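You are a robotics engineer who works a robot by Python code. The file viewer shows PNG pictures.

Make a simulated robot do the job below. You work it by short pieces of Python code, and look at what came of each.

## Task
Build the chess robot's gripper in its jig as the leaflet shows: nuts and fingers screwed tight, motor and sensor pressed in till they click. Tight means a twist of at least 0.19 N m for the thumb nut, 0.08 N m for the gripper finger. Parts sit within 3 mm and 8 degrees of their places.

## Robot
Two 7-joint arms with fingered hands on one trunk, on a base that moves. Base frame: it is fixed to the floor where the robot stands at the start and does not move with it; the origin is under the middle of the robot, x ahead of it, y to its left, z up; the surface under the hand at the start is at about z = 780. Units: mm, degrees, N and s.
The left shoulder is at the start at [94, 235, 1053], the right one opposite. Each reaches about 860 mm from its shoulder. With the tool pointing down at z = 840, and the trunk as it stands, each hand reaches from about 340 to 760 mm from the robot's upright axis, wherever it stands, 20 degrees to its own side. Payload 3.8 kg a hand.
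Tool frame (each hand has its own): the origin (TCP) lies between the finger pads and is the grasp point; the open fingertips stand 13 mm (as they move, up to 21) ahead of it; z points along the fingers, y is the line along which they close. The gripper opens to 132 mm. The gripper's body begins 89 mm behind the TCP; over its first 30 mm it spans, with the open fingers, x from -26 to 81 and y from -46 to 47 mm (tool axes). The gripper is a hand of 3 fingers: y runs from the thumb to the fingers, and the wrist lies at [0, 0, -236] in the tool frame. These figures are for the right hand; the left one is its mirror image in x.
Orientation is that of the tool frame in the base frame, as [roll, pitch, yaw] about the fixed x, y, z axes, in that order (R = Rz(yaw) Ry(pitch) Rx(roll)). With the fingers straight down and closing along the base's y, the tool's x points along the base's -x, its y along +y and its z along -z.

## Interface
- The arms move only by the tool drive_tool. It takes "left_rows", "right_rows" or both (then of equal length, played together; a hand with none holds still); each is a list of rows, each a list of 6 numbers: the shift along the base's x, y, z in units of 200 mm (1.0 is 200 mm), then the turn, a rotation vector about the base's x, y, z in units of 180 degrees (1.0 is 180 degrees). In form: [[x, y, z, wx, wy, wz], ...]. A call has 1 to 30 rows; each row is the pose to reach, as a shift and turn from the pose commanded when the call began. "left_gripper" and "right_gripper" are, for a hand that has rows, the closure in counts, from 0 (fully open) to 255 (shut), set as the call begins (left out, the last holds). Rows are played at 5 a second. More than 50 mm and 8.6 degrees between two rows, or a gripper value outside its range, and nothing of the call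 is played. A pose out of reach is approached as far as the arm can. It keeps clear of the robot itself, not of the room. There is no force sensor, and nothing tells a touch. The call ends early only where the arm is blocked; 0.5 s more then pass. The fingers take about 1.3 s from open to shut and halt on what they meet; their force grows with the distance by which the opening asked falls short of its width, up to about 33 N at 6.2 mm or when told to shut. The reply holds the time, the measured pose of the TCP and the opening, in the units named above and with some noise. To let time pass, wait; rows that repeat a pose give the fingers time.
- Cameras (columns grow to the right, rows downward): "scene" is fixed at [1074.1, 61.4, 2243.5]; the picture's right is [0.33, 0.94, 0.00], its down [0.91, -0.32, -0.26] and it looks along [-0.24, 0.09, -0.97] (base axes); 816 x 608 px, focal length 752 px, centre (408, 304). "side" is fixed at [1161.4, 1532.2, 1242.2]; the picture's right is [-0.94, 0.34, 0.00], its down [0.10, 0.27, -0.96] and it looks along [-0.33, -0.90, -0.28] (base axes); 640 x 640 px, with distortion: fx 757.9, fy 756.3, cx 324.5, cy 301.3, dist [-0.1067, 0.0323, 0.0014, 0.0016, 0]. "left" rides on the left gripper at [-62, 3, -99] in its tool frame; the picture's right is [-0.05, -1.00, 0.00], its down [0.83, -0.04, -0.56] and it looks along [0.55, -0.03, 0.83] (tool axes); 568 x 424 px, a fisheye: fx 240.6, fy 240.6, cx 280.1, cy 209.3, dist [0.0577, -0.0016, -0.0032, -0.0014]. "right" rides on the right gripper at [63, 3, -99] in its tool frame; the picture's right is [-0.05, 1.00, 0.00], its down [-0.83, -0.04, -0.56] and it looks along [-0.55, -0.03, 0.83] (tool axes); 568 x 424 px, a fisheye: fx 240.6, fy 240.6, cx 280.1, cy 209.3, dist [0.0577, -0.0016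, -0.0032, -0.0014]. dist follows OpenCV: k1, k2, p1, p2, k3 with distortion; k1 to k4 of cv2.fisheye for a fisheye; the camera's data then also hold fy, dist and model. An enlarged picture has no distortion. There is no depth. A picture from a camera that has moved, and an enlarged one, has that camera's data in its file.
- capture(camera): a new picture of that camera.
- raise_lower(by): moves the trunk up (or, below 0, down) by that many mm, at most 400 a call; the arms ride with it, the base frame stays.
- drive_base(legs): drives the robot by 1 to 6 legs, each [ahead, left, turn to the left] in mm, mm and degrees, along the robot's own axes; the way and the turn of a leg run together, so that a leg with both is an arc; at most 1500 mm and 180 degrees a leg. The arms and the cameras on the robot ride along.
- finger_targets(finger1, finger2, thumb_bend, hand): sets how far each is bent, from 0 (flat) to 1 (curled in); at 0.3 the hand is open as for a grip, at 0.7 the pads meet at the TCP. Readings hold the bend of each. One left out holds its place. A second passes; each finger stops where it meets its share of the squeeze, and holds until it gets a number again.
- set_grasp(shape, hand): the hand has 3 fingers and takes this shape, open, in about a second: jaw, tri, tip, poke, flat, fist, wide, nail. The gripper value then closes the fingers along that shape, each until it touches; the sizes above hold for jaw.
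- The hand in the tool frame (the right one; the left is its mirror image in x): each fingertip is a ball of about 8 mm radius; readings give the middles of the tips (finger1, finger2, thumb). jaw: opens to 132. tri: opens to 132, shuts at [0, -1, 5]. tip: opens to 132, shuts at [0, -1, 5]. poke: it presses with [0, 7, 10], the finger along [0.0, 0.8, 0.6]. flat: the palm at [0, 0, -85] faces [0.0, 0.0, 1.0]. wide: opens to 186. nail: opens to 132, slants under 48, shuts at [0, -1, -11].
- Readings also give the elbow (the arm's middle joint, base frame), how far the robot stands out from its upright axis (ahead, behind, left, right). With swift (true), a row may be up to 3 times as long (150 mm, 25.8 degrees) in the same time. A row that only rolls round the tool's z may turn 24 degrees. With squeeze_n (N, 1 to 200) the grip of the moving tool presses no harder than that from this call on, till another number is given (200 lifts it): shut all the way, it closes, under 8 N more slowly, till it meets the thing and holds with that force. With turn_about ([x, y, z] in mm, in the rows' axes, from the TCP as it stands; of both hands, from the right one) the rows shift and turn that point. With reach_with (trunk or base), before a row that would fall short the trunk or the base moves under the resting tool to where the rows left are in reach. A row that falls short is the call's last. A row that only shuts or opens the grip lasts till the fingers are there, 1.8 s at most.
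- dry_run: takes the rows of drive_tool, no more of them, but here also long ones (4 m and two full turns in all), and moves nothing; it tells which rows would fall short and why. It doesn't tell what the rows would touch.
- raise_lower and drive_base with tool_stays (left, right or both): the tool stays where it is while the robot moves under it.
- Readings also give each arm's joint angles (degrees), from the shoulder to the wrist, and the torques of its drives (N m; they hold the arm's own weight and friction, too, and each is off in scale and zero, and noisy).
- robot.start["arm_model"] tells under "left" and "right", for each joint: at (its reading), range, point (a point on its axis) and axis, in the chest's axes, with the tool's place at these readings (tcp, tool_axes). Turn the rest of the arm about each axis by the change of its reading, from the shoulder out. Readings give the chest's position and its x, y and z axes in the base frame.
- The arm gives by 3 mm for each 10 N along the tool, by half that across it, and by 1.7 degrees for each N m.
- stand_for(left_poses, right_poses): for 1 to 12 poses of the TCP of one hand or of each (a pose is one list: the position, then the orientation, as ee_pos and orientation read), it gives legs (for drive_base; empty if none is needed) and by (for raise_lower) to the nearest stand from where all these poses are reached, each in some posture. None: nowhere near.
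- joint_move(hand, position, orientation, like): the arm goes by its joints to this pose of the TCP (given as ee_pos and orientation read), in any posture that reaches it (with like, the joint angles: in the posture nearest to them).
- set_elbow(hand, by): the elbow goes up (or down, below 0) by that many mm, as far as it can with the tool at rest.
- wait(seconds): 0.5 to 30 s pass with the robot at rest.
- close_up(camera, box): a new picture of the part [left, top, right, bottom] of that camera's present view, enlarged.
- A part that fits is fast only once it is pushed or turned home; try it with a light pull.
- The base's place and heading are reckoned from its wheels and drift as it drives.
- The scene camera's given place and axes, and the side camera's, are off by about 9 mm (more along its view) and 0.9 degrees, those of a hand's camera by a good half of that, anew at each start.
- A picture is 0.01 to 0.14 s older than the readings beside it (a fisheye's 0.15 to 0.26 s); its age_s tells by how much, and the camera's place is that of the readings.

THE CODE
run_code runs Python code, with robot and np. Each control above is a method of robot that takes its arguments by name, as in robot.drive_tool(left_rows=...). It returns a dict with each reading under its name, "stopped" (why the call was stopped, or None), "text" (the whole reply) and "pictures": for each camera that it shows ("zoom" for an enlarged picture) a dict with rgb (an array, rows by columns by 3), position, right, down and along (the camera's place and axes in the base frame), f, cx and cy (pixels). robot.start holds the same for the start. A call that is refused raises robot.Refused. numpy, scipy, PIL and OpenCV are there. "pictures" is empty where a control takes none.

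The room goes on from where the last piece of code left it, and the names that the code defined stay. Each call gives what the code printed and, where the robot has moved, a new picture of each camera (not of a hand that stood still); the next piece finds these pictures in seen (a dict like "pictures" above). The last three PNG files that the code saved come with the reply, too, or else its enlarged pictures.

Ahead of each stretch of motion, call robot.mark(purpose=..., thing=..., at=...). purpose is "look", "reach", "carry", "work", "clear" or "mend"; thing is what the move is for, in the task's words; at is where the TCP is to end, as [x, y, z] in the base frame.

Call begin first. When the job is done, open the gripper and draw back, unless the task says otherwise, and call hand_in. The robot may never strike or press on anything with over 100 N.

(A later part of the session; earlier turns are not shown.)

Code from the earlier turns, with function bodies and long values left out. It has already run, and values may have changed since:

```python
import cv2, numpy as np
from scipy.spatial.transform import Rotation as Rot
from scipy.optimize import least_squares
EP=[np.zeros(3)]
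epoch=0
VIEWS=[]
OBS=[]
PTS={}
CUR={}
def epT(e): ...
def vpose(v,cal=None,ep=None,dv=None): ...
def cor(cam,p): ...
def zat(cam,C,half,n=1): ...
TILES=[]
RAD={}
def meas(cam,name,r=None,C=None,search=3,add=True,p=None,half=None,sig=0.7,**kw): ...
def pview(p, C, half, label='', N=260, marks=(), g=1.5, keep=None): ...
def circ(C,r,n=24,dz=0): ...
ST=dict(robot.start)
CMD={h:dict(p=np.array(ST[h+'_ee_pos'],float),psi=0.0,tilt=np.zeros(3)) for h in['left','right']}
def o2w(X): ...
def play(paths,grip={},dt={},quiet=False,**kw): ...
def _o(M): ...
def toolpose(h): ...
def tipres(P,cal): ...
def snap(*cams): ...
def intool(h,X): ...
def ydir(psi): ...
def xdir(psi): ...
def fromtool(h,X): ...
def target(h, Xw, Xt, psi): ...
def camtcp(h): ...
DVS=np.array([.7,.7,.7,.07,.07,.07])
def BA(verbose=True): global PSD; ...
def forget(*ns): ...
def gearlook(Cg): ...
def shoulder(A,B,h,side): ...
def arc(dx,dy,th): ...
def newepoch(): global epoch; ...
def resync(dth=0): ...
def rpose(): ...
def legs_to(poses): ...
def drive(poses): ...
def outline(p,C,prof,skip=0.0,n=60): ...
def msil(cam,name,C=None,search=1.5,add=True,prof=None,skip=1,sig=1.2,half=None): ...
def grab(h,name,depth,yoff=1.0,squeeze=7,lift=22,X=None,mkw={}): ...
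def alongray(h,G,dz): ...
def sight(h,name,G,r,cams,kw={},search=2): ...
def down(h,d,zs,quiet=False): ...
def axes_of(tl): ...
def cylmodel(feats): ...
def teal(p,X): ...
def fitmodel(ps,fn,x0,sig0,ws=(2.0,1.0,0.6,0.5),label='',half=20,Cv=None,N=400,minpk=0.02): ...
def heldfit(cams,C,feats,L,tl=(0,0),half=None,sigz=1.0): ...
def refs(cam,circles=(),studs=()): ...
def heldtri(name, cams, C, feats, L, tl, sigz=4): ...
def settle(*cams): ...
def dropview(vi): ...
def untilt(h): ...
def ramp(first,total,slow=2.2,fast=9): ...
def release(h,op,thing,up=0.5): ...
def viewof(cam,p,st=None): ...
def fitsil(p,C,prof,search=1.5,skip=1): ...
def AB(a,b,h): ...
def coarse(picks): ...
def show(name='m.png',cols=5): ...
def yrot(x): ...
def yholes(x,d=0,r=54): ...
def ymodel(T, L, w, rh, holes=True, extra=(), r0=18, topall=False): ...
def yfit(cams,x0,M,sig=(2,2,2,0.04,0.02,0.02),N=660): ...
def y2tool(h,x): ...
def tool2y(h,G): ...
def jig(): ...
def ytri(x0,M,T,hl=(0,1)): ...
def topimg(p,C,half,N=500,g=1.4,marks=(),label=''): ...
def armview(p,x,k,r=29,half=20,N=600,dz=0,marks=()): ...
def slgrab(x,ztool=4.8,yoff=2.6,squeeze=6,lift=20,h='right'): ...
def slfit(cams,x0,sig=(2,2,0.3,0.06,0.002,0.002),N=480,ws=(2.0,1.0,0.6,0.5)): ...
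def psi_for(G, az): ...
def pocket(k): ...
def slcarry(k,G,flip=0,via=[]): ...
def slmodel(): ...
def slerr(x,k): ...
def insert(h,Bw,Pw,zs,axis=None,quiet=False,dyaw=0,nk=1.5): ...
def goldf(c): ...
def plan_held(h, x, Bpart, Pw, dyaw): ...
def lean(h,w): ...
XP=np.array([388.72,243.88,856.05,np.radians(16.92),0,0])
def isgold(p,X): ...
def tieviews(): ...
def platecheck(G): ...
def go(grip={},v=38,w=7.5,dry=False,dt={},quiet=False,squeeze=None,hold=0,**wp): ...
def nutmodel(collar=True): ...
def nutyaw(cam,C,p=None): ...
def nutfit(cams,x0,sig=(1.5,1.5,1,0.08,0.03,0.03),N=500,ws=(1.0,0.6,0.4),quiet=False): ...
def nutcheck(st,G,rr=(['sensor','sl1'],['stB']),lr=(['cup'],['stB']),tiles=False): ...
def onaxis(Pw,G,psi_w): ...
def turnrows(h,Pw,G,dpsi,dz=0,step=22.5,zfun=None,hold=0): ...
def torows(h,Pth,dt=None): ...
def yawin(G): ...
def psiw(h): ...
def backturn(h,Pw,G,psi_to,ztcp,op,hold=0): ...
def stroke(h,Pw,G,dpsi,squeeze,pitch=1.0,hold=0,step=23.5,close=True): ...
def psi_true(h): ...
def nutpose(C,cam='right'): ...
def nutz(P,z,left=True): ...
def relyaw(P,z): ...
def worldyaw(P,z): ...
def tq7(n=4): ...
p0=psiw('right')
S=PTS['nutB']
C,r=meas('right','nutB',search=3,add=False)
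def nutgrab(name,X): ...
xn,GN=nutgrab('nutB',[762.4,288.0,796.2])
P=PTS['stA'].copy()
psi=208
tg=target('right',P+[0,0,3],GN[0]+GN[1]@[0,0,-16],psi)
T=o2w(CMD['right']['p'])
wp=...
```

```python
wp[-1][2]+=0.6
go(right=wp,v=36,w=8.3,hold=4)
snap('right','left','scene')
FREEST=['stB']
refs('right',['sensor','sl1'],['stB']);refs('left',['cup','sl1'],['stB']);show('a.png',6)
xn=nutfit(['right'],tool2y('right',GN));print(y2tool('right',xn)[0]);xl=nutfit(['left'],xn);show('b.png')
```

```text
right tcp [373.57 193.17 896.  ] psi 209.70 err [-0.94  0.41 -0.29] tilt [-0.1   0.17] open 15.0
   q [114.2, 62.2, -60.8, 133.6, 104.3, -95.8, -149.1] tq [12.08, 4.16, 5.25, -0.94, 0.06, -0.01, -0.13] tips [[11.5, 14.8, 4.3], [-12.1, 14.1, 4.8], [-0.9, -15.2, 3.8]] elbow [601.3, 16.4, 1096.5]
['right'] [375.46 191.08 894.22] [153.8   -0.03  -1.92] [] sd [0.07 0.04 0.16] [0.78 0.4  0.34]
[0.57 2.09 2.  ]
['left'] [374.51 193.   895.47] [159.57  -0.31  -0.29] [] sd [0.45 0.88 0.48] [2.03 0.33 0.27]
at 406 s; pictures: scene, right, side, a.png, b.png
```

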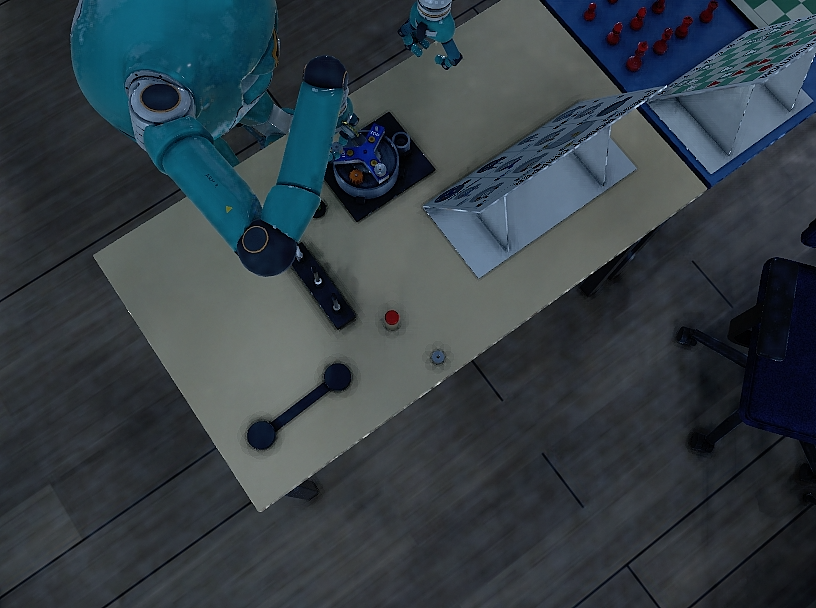

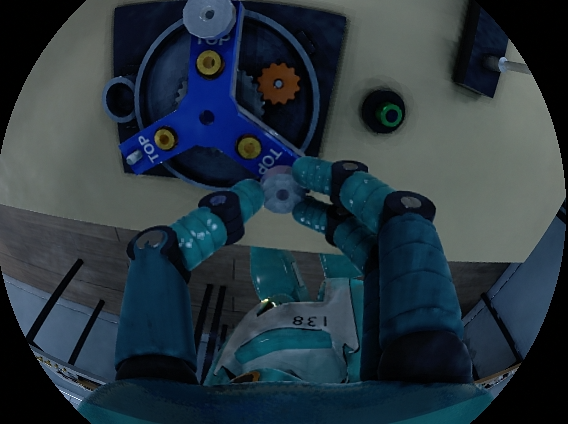

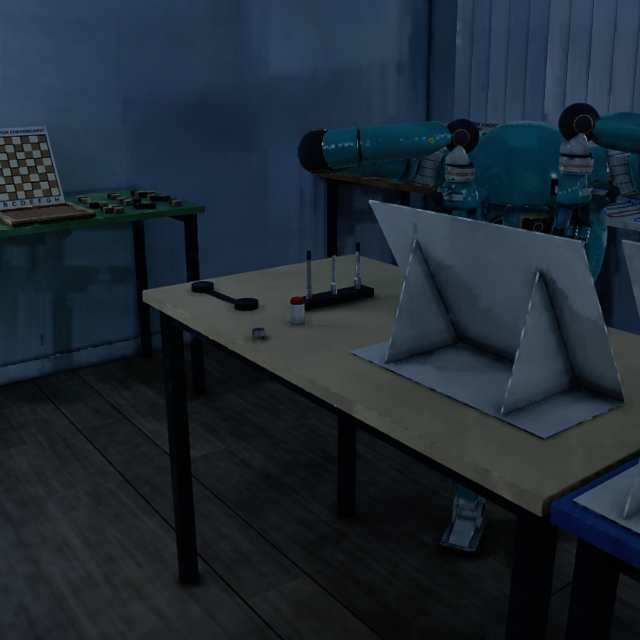

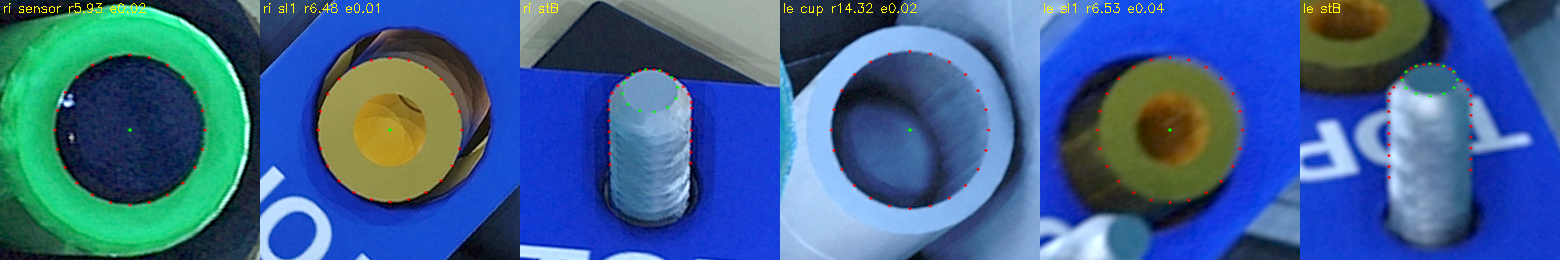

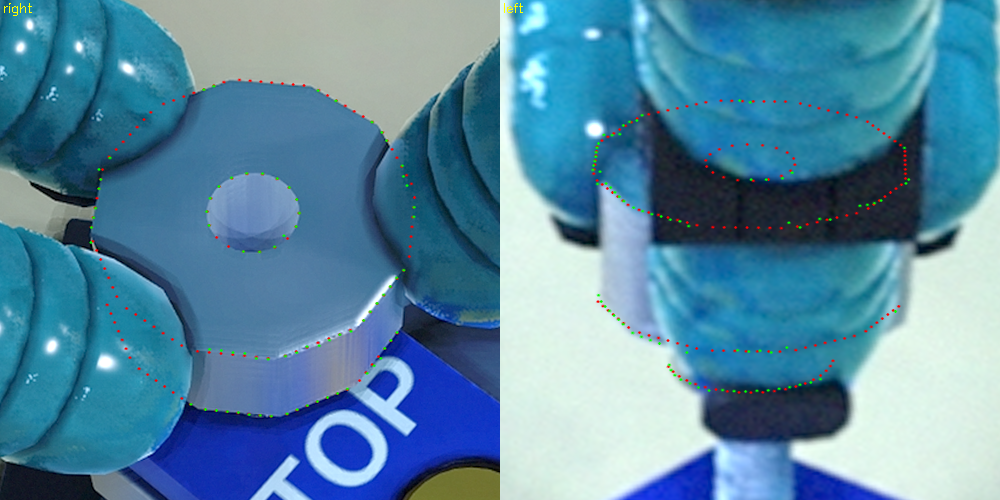

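```python
refs('right',['sl0','sl2','pinseat','cup']);BA(False);show('a.png')
xn=nutfit(['right'],xn);GN=y2tool('right',xn);B=xn[:3]+yrot(xn)@[0,0,-16];print(B-P,GN[0],toolpose('right')[0]-o2w(CMD['right']['p']))
q=pview(zat('left',xn[:3]-[0,0,10],22,n=3),xn[:3]-[0,0,10],20,'left',N=600,marks=[np.vstack([circ(xn[:3]-[0,0,z],11.8,72) for z in (5,9)]),circ(P-[0,0,6],3)])
show('b.png')
```

```text
rms 0.62 bad [('right', 198, 'pinseat', 5.8)]
['right'] [375.05 191.07 894.18] [154.74  -0.26  -2.17] [] sd [0.09 0.04 0.19] [0.83 0.28 0.34]
[-0.44  0.43  2.12] [0.56 2.04 2.  ] [-0.86 -0.09 -0.1 ]
at 406 s; pictures: a.png, b.png
```

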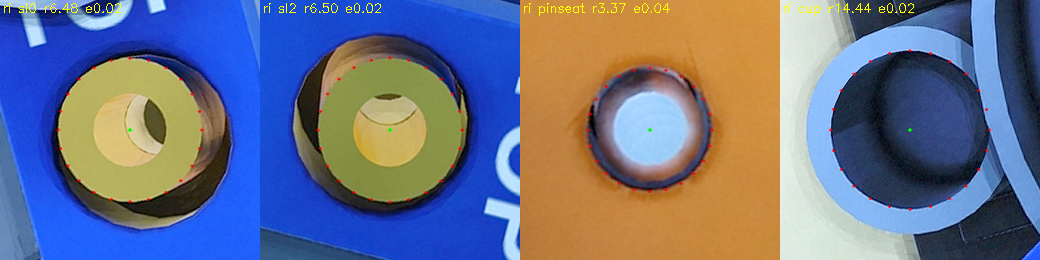

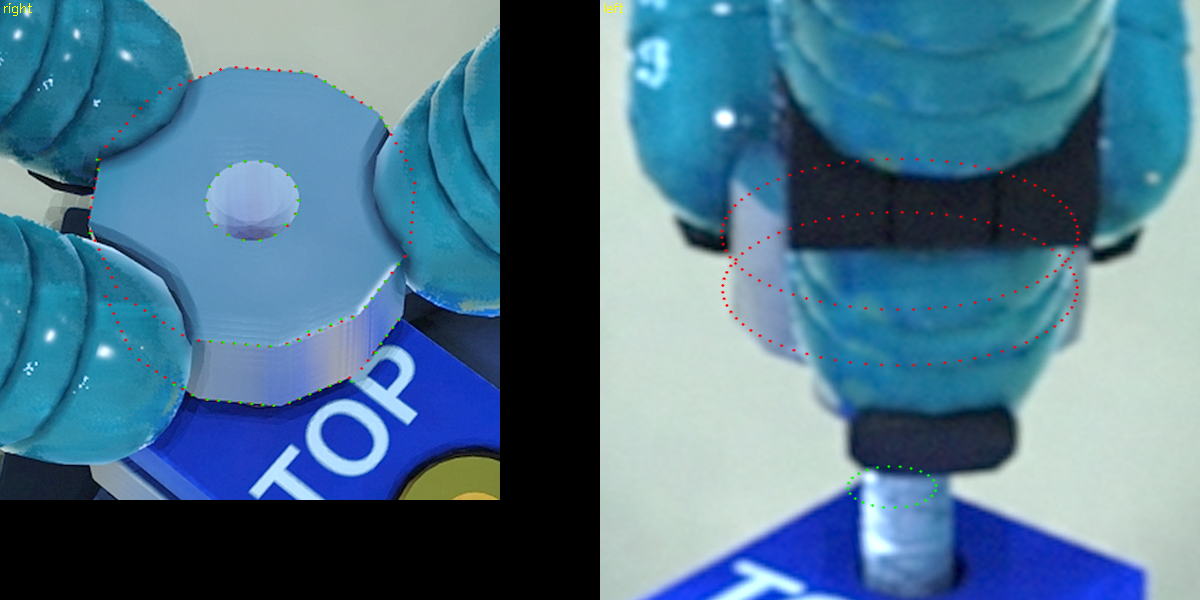

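```python
snap('scene');PTS['nC']=np.array([*PTS['stC'][:2],880.1]);RAD['nC']=RAD['nutC']
for n in ['cup','sl0','sl1','sl2','pinseat','nC','motor','nutA']:
    C,r=meas('scene',n,search=2,add=False);print(n,C-PTS[n],round(r,2))
C=msil('scene','stB',add=False);print(C-PTS['stB'])
show('a.png',5)
print([(o['vi'],o['name']) for o in OBS if VIEWS[o['vi']]['cam']=='scene' and o['name'] in ['cup','sl0','sl1','sl2','stA','stB','stC','pinseat']])
lv=[i for i,v in enumerate(VIEWS) if v['cam']=='left' and v['ep']==epoch]
for o in OBS:
    if o['vi'] in lv and o['name'] in('cup','stB'): print(o['vi'],o['name'],np.round(o['d'][:2]/o['d'][2]*200,2),end=' | ')
```

```text
cup [1.15 0.06 0.  ] 14.45
sl0 [ 0.15 -0.38  0.  ] 6.51
sl1 [ 0.36 -0.01  0.  ] 6.48
sl2 [ 0.01 -0.21  0.  ] 6.47
pinseat [-0.33 -0.66  0.  ] 3.37
nC [ 0.23 -1.16  0.  ] 11.77
motor [-0.04 -0.01  0.  ] 13.99
nutA [ 0.14 -0.2   0.  ] 11.87
[ 0.3   0.15 -0.14]
[(0, 'stA'), (0, 'stB'), (0, 'cup'), (0, 'stC'), (0, 'sl0'), (0, 'sl1'), (0, 'sl2')]
105 cup [10.13 27.8 ] | 105 stB [-19.28  74.34] | 117 cup [10.01 27.8 ] | 120 cup [10.06 27.83] | 120 stB [-19.37  74.38] | 129 stB [-19.42  74.38] | 136 cup [10.03 27.82] | 136 stB [-19.35  74.41] | 143 cup [10.21 27.87] | 143 stB [-19.27  74.45] | 111 cup [10.03 27.79] | 111 stB [-19.35  74.38] | 148 cup [10.03 27.8 ] | 150 cup [10.45 27.82] | 152 cup [ 9.98 27.73] | 129 cup [10.03 27.8 ] | 123 cup [10.02 27.81] | 163 cup [10.17 27.84] | 163 stB [-19.3   74.43] | 107 cup [10.04 27.81] | 107 stB [-19.4   74.43] | 166 cup [10.09 27.87] | 166 stB [-19.38  74.44] | 168 cup [10.07 27.66] | 168 stB [-19.34  74.29] | 170 cup [10.22 27.98] | 170 stB [-19.23  74.63] | 172 cup [ 9.87 27.49] | 172 stB [-19.47  73.97] | 174 cup [ 9.95 27.81] | 174 stB [-19.48  74.43] | 176 cup [ 9.92 27.54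] | 176 stB [-19.43  74.04] | 178 cup [10.06 27.75] | 178 stB [-19.33  74.27] | 180 cup [10.19 28.21] | 180 stB [-19.33  74.91] | 182 cup [10.1  27.99] | 182 stB [-19.49  74.44] | 187 cup [10.34 28.15] | 187 stB [-19.19  74.61] | 199 cup [10.57 28.12] | 199 stB [-19.    74.47] |
at 406 s; pictures: a.png
```

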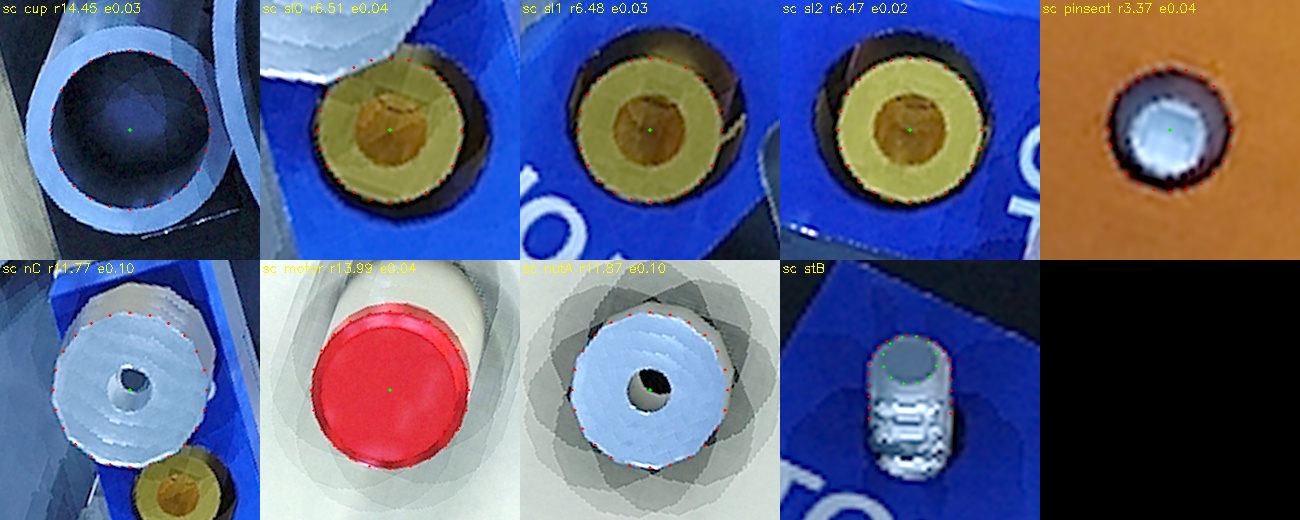

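```python
HP=['stA','stB','stC','cup','sl0','sl1','sl2','pinseat']
OBS[:]=[o for o in OBS if not(o['name'] in HP and o['vi']>=168 and VIEWS[o['vi']]['cam']!='scene')]
BA(False);JC0,JA0,_=jig();H0={n:PTS[n].copy() for n in HP}
for n,s in [('nA','stA'),('nB','stB'),('nC','stC')]: H0[n]=np.array([*H0[s][:2],880.1]);RAD[n]=RAD['nutC']
H0['ctr']=np.array([*JC0[:2],864.1]);RAD['ctr']=(4.45,{'pol':-1,'dr':0.04})
STAT={n:PTS[n].copy() for n in ['sensor','motor','nutA','fg1','fg2','fg3']}
HX=np.zeros(3)
def hpos(n,hx=None):
    hx=HX if hx is None else hx;return Rot.from_euler('z',hx[2],degrees=True).apply(H0[n]-JC0)+JC0+[hx[0],hx[1],0]
def sethouse():
    for n in H0: PTS[n]=hpos(n)
def local(want,hsig=(0.3,0.3,0.8),search=1.6,pr=True):
    # want: {cam:[names]}; fits the housing's pose and the hand views' corrections to the present pictures
    global HX
    ob=[]
    for cam,ns in want.items():
        for n in ns:
            C=msil(cam,n,add=False,search=search) if n[:2]=='st' else meas(cam,n,search=search,add=False)[0]
            p=cor(cam,CUR[cam]);d=C-p['position'];L=np.linalg.norm(d);ob.append((cam,n,np.stack([p['right'],p['down'],p['along']])@d/L,{'scene':0.15,'left':0.12,'right':0.1}[cam]*(1.6 if n[0] in 'sn' and n!='sensor' else 1)))
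    cams=[c for c in want if c!='scene'];vi={c:viewof(c,CUR[c]) for c in cams};h0=HX.copy()
    def res(x):
        for i,c in enumerate(cams): VIEWS[vi[c]]['dv']=x[3+6*i:9+6*i].copy()
        po={c:vpose(VIEWS[viewof(c,CUR[c])]) for c in want};out=[]
        for cam,n,dc,sg in ob:
            X=hpos(n,x[:3]) if n in H0 else STAT[n];pos,R=po[cam];d=R@dc;e=X-pos;out.append((e-d*(d@e))/sg)
        return np.concatenate(out+[(x[:3]-h0)/hsig]+[x[3+6*i:9+6*i]/DVS for i in range(len(cams))])
    s=least_squares(res,np.concatenate([HX]+[VIEWS[vi[c]]['dv'] for c in cams]),loss='soft_l1',f_scale=2.5);r=res(s.x);HX=s.x[:3].copy();sethouse()
    e=[(o[0][:2],o[1],round(float(np.linalg.norm(r[3*i:3*i+3])*o[3]),2)) for i,o in enumerate(ob)]
    if pr: print('housing',HX,'off:',[q for q in e if q[2]>0.3],'median %.2f'%np.median([q[2] for q in e]))
HX=np.array([0.1,-0.2,-0.8]);sethouse();print(DVS)
local({'scene':['cup','sl0','sl1','sl2','pinseat','nC','ctr','stB'],'right':['sensor','sl0','sl1','sl2','pinseat','cup','ctr','stB'],'left':['cup','sl0','sl1','stB','nC','ctr']});show('a.png',7)
P=PTS['stA'].copy()
xn=nutfit(['right'],tool2y('right',GN));GN=y2tool('right',xn);B=xn[:3]+yrot(xn)@[0,0,-16];print(B-P,GN[0],toolpose('right')[0]-o2w(CMD['right']['p']))
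q=pview(zat('left',xn[:3]-[0,0,10],22,n=3),xn[:3]-[0,0,10],20,'left',N=600,marks=[np.vstack([circ(xn[:3]-[0,0,z],11.8,72) for z in (5,9)]),circ(P-[0,0,8],3)])
show('b.png')
```

```text
[0.7  0.7  0.7  0.07 0.07 0.07]
housing [ 0.01 -0.2  -0.74] off: [('sc', 'ctr', 0.46), ('ri', 'ctr', 0.41)] median 0.11
['right'] [375.12 190.9  894.03] [154.1   -0.33  -2.11] [] sd [0.06 0.03 0.13] [0.74 0.3  0.31]
[0.32 0.28 1.96] [0.54 2.06 2.05] [-0.77 -0.28 -0.2 ]
at 406 s; pictures: a.png, b.png
```

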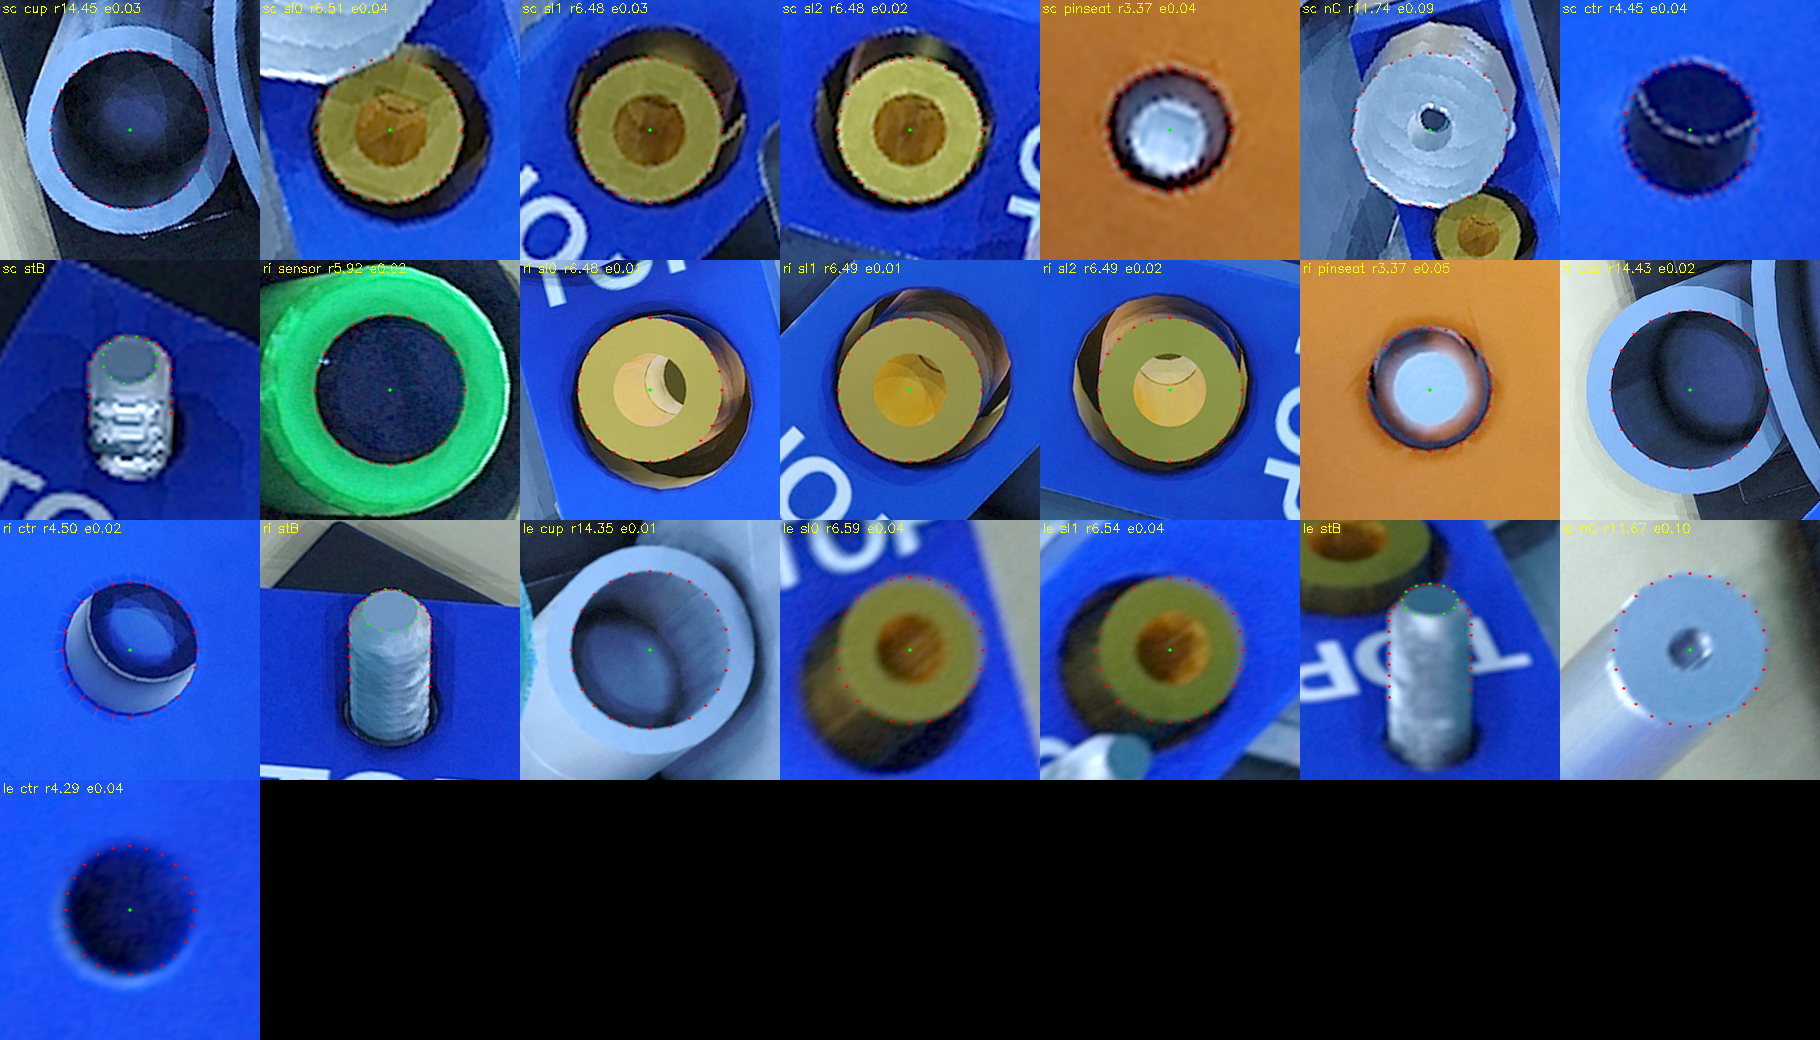

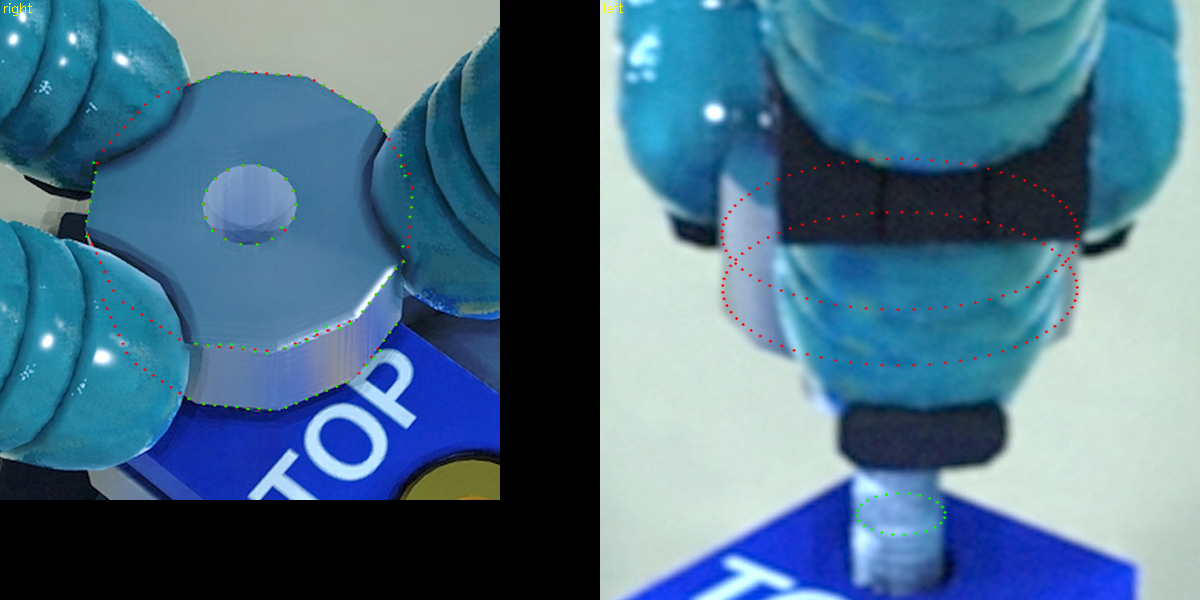

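```python
for n in ['ctr']:
    C=np.mean([meas(c,n,search=1.2,add=False)[0] for c in ['right','scene']],0);H0[n]=H0[n]+Rot.from_euler('z',-HX[2],degrees=True).apply(C-PTS[n])
sethouse();TILES.clear()
def slide(h,d0,d1,zs):
    c=CMD[h]['p'].copy();Re,_=epT(EP[epoch]);n=len(zs)
    play({h:np.array([[*(c+Re.T@np.array([*(np.array(d0)+np.array(d1)*np.clip((z-4)/4,0,1)),-z])),CMD[h]['psi']] for z in zs])})
slide('right',[-0.75,-0.45],[0,0.35],[0.4,1.3,2.6,4,5.8,7.8,9.8,11.2,11.9,11.9,11.9])
def nutstate(z,want=None):
    snap('right','left','scene');n0=len(TILES)
    if want: local(want);del TILES[n0:]
    xr=nutpose([*P[:2],z]);print('nut',xr[:3],'off axis',xr[:2]-P[:2],'yaw %.1f'%(np.degrees(xr[3])%30),'hand-nut %.1f'%((np.degrees(xr[3])-psi_true('right'))%30),'in tool',intool('right',xr[:3]),'arm err',toolpose('right')[0]-o2w(CMD['right']['p']));return xr
xr=nutstate(884,{'scene':['cup','sl0','sl1','nC','ctr'],'right':['sensor','sl0','sl1','pinseat','cup','ctr']})
pview(zat('left',xr[:3]-[0,0,10],22,n=3),xr[:3]-[0,0,10],20,'left',N=400)
show('b.png')
```

```text
right tcp [373.92 192.86 886.3 ] psi 209.70 err [0.21 0.23 1.91] tilt [-0.1   0.17] open 15.2
   q [112.9, 62.0, -61.5, 134.1, 102.5, -95.2, -149.0] tq [11.15, 3.19, 4.0, -0.11, 0.12, 0.19, -0.09] tips [[11.5, 14.8, 4.3], [-12.1, 14.1, 4.8], [-0.9, -15.2, 3.8]] elbow [601.2, 18.6, 1090.0]
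housing [ 0.08 -0.23 -0.71] off: [('sc', 'nC', 0.32)] median 0.05
nut [375.36 191.2  884.01] off axis [ 0.46 -0.01] yaw 4.4 hand-nut 6.6 in tool [0.69 1.76 1.5 ] arm err [ 0.22 -0.21  1.13]
at 409 s; pictures: scene, right, side, b.png
```

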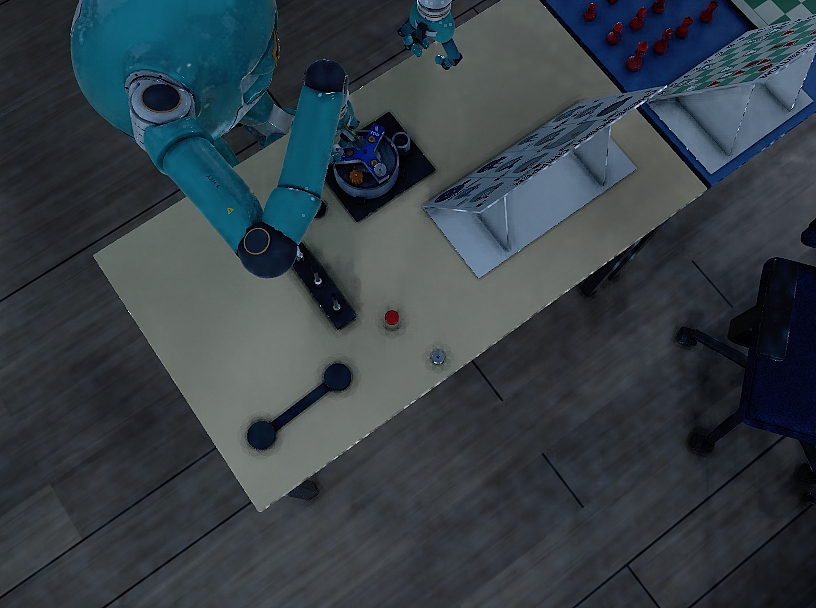

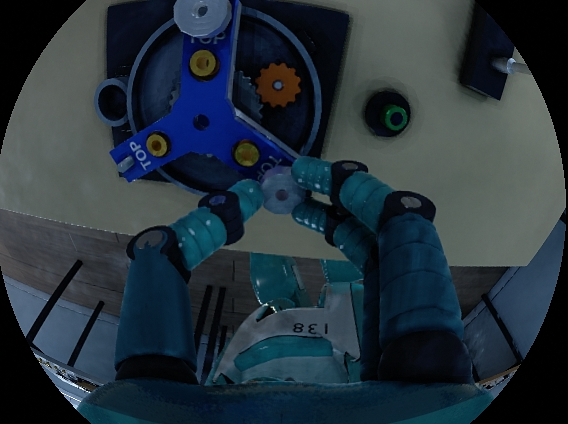

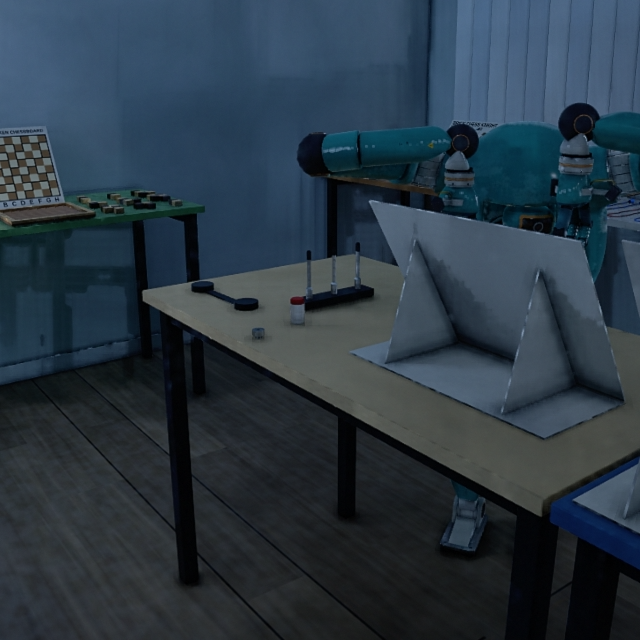

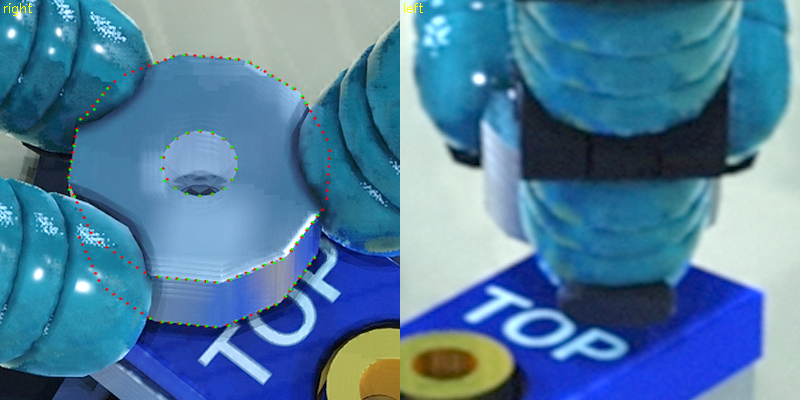

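```python
robot.mark(purpose='work',thing='second thumb nut',at=[P[0],P[1],882])
GA=np.array([0.35,1.8])
stroke('right',P,GA,-312,8,close=False)
backturn('right',P,GA,221,883.15+1.6,30,hold=1);print(ST['right_joint angles'])
xr=nutstate(883.2,{'scene':['cup','sl0','sl1','nC','ctr'],'right':['sensor','sl0','sl1','pinseat','cup','ctr'],'left':['cup','sl0','sl1','nC']})
nutfit(['left'],[*P[:2],883.2,xr[3],0,0],sig=(0.15,0.15,1,0.03,0.003,0.003),N=400)
show('b.png')
```

```text
t 3.7 psi -104 j7 159.3 tq7 -0.10 open 15.2 err [-1.3   0.49  0.78]
[111.5, 61.2, -60.6, 134.0, 101.9, -96.1, -162.0]
housing [ 0.   -0.25 -0.69] off: [('sc', 'nC', 0.31)] median 0.09
nut [375.19 191.19 883.08] off axis [ 0.29 -0.01] yaw 26.0 hand-nut 15.2 in tool [0.74 1.94 1.21] arm err [-0.09 -0.15 -0.46]
['left'] [374.88 191.22 883.3 ] [25.79 -0.02 -1.01] [] sd [0.08 0.13 0.08] [1.28 0.15 0.22]
at 416 s; pictures: scene, right, side, b.png
```

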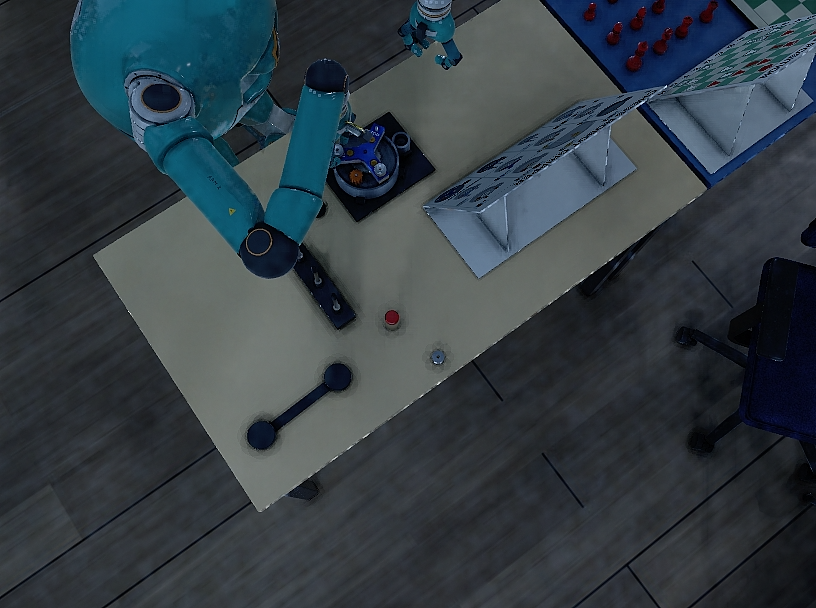

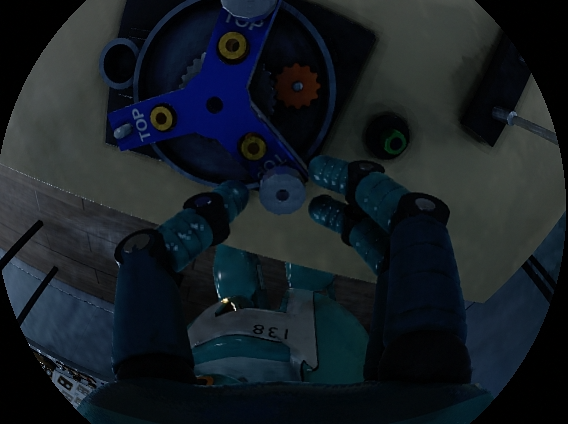

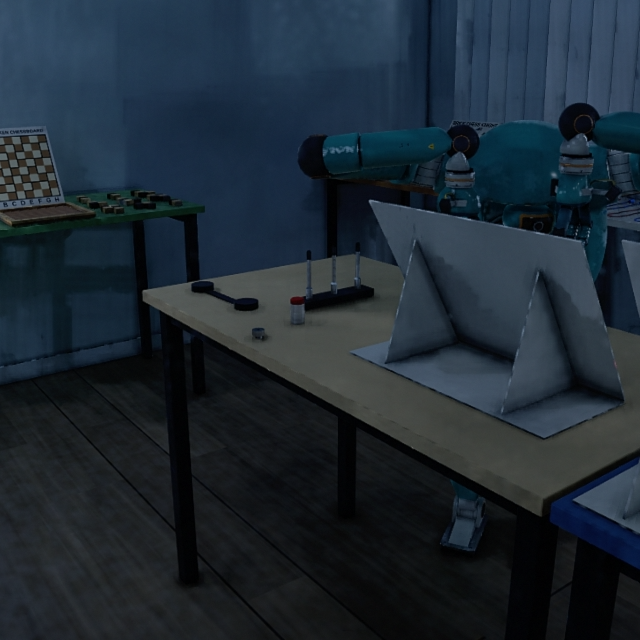

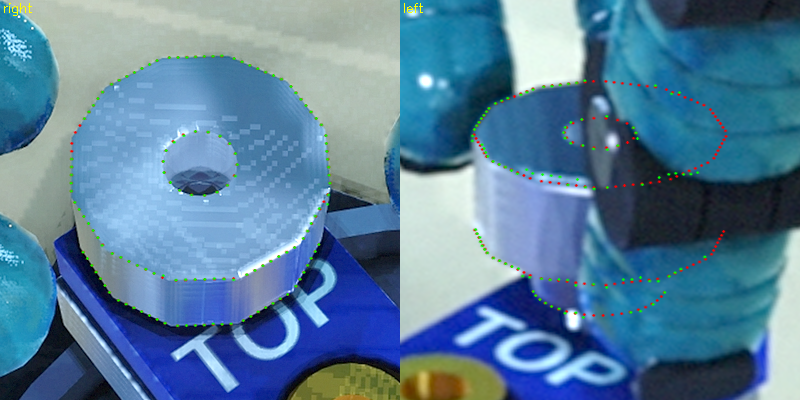

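```python
tot=308.4;z=883.15;yw=26.0
for i in range(3):
    stroke('right',P,GA,-328,9);z-=328/360*0.96
    backturn('right',P,GA if i<2 else np.array([0.3,2.3]),221,z+1.7+0.1*i,30,hold=1 if i==2 else 0)
    snap('right');xr=nutpose([*P[:2],z]);y=np.degrees(xr[3])%30;sl=(y-(yw-328)+15)%30-15;tot+=328-sl;yw=y;print('slip %.1f total %.0f'%(sl,tot),xr[:3])
xr=nutstate(z,{'scene':['cup','sl0','sl1','nC','ctr'],'right':['sensor','sl0','sl1','pinseat','cup','ctr'],'left':['cup','sl0','sl1','nC']})
nutfit(['left'],[*P[:2],z,xr[3],0,0],sig=(0.15,0.15,1,0.03,0.003,0.003),N=400)
show('b.png')
```

```text
t 4.7 psi -107 j7 162.5 tq7 -0.13 open 14.7 err [-0.7   0.19 -1.34]
slip 4.7 total 632 [374.66 191.97 883.23]
t 4.3 psi -107 j7 162.5 tq7 -0.12 open 13.6 err [-0.7   0.09  0.54]
slip 12.4 total 947 [374.93 191.98 881.94]
t 4.0 psi -107 j7 162.3 tq7 -0.10 open 14.2 err [-0.5   0.89 -0.49]
slip 11.2 total 1264 [375.62 191.2  880.83]
housing [ 0.03 -0.26 -0.7 ] off: [('sc', 'nC', 0.36)] median 0.11
nut [375.26 191.21 880.62] off axis [0.36 0.  ] yaw 0.3 hand-nut 19.4 in tool [1.41 2.29 1.21] arm err [-0.47 -0.73 -0.59]
['left'] [374.83 191.21 880.53] [ 1.37 -1.9  -3.36] [] sd [0.08 0.14 0.09] [1.49 0.32 0.39]
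at 442 s; pictures: scene, side, b.png
```

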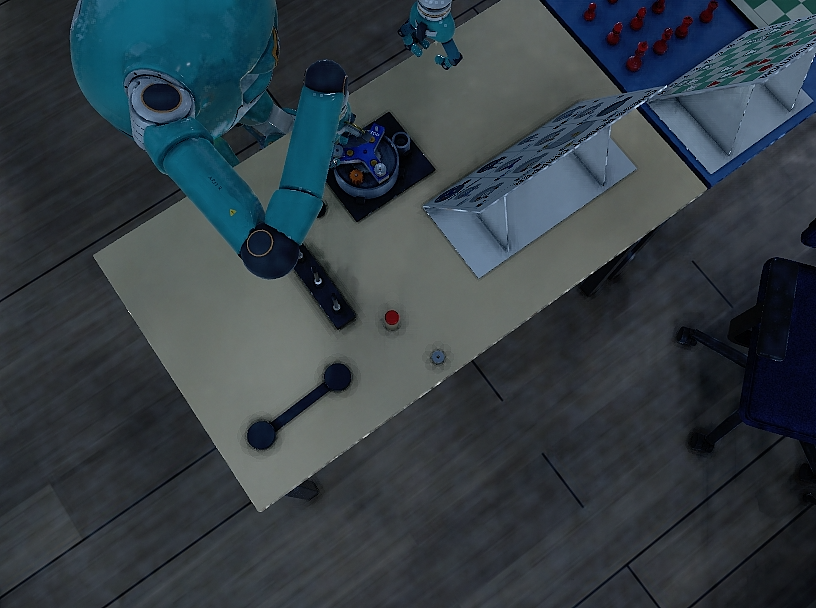

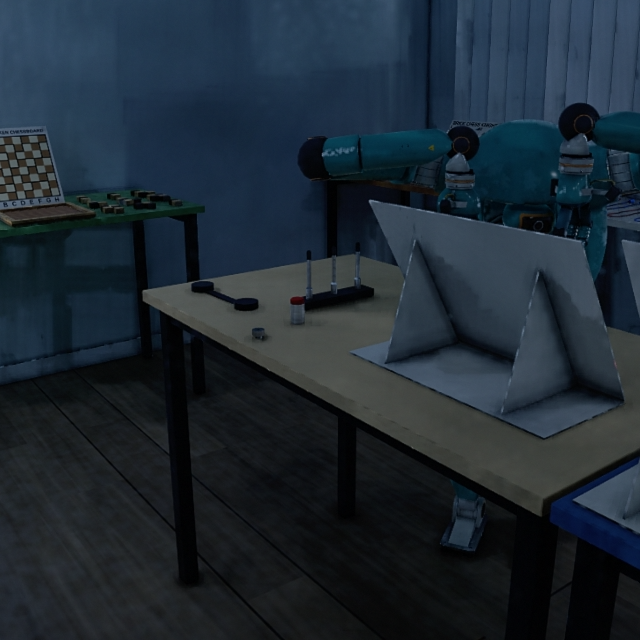

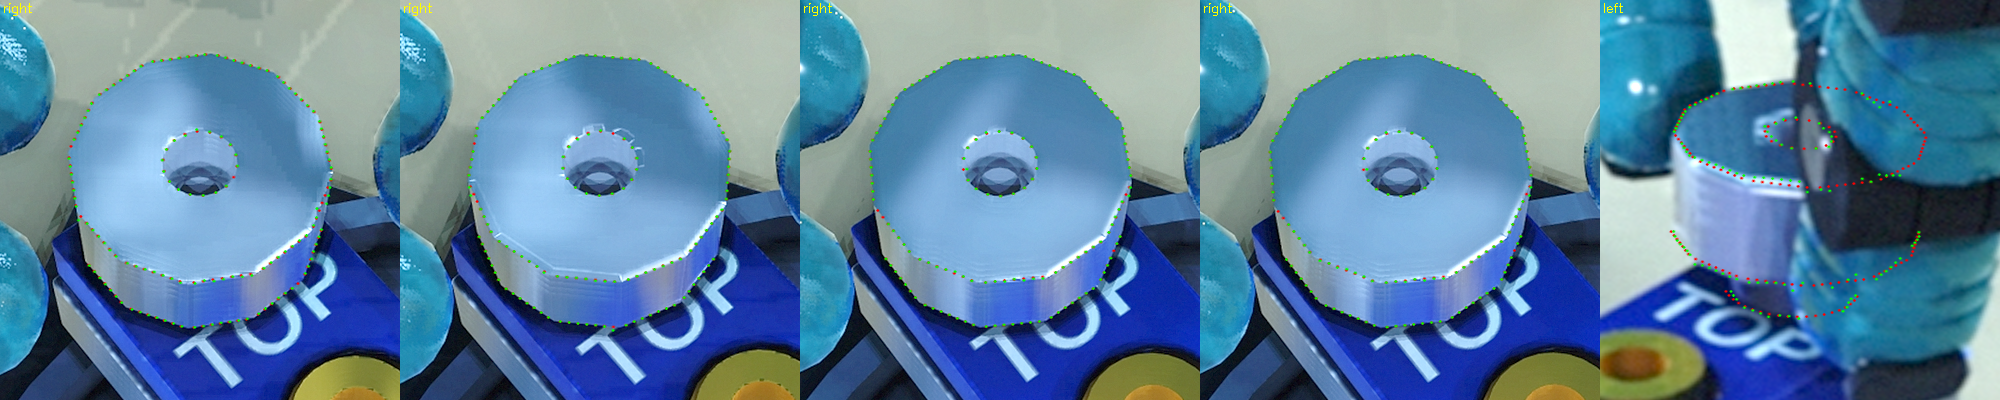

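```python
GT=np.array([0.3,2.3])
def ccw(P,d):
    v=P[:2]-JC0[:2];v/=np.linalg.norm(v);return P+d*np.array([-v[1],v[0],0])
stroke('right',P,GT,-285,30,pitch=0.7,step=22);y=worldyaw(P,880.1);sl=(y-(0.3-285)+8)%30-8;tot+=285-sl;print('slip',sl,'total',tot);m=tq7(3)
show('a.png')
```

```text
t 3.8 psi -64 j7 119.8 tq7 0.06 open 15.5 err [-0.84 -1.34 -1.57]
slip 16.655727519629238 total 1532.4059195499117
tq7 [0.06, 0.07, 0.03] mean 0.053
at 447 s; pictures: scene, right, side, a.png
```

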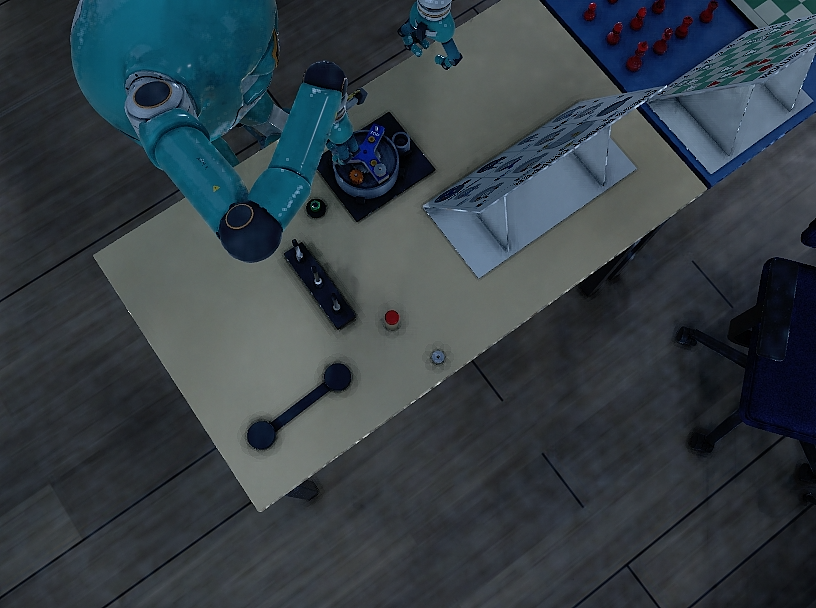

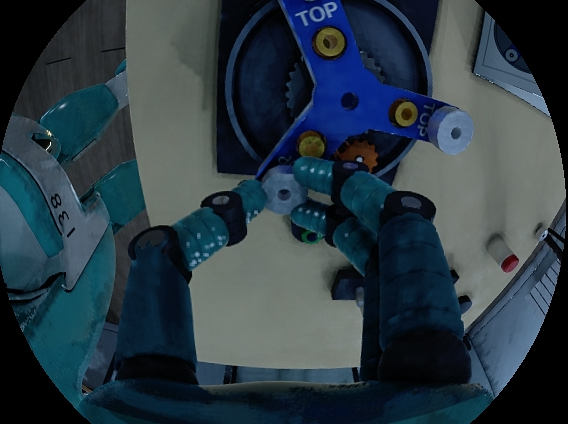

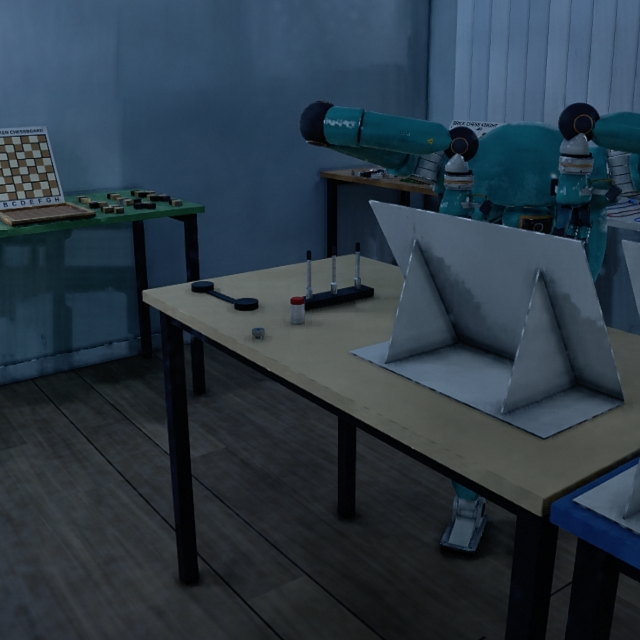

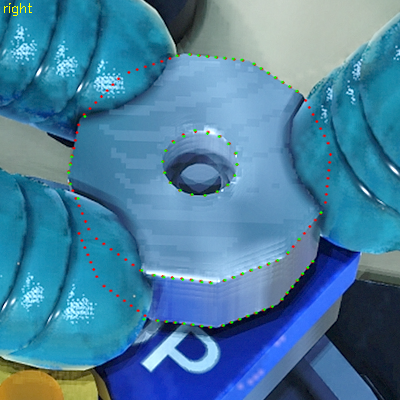

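```python
y0=y
stroke('right',ccw(P,0.7),GT,-44,30,pitch=0,step=10,close=False);y=worldyaw(P,880.1);sl=(y-(y0-44)+8)%30-8;tot+=44-sl;print('slip',sl,'total',tot);m=tq7(4)
show('a.png')
```

```text
t 1.7 psi -108 j7 163.3 tq7 0.18 open 15.5 err [-1.62  0.72 -0.67]
slip 8.512726142338664 total 1567.893193407573
tq7 [0.18, 0.18, 0.16, 0.14] mean 0.165
at 450 s; pictures: scene, right, side, a.png
```

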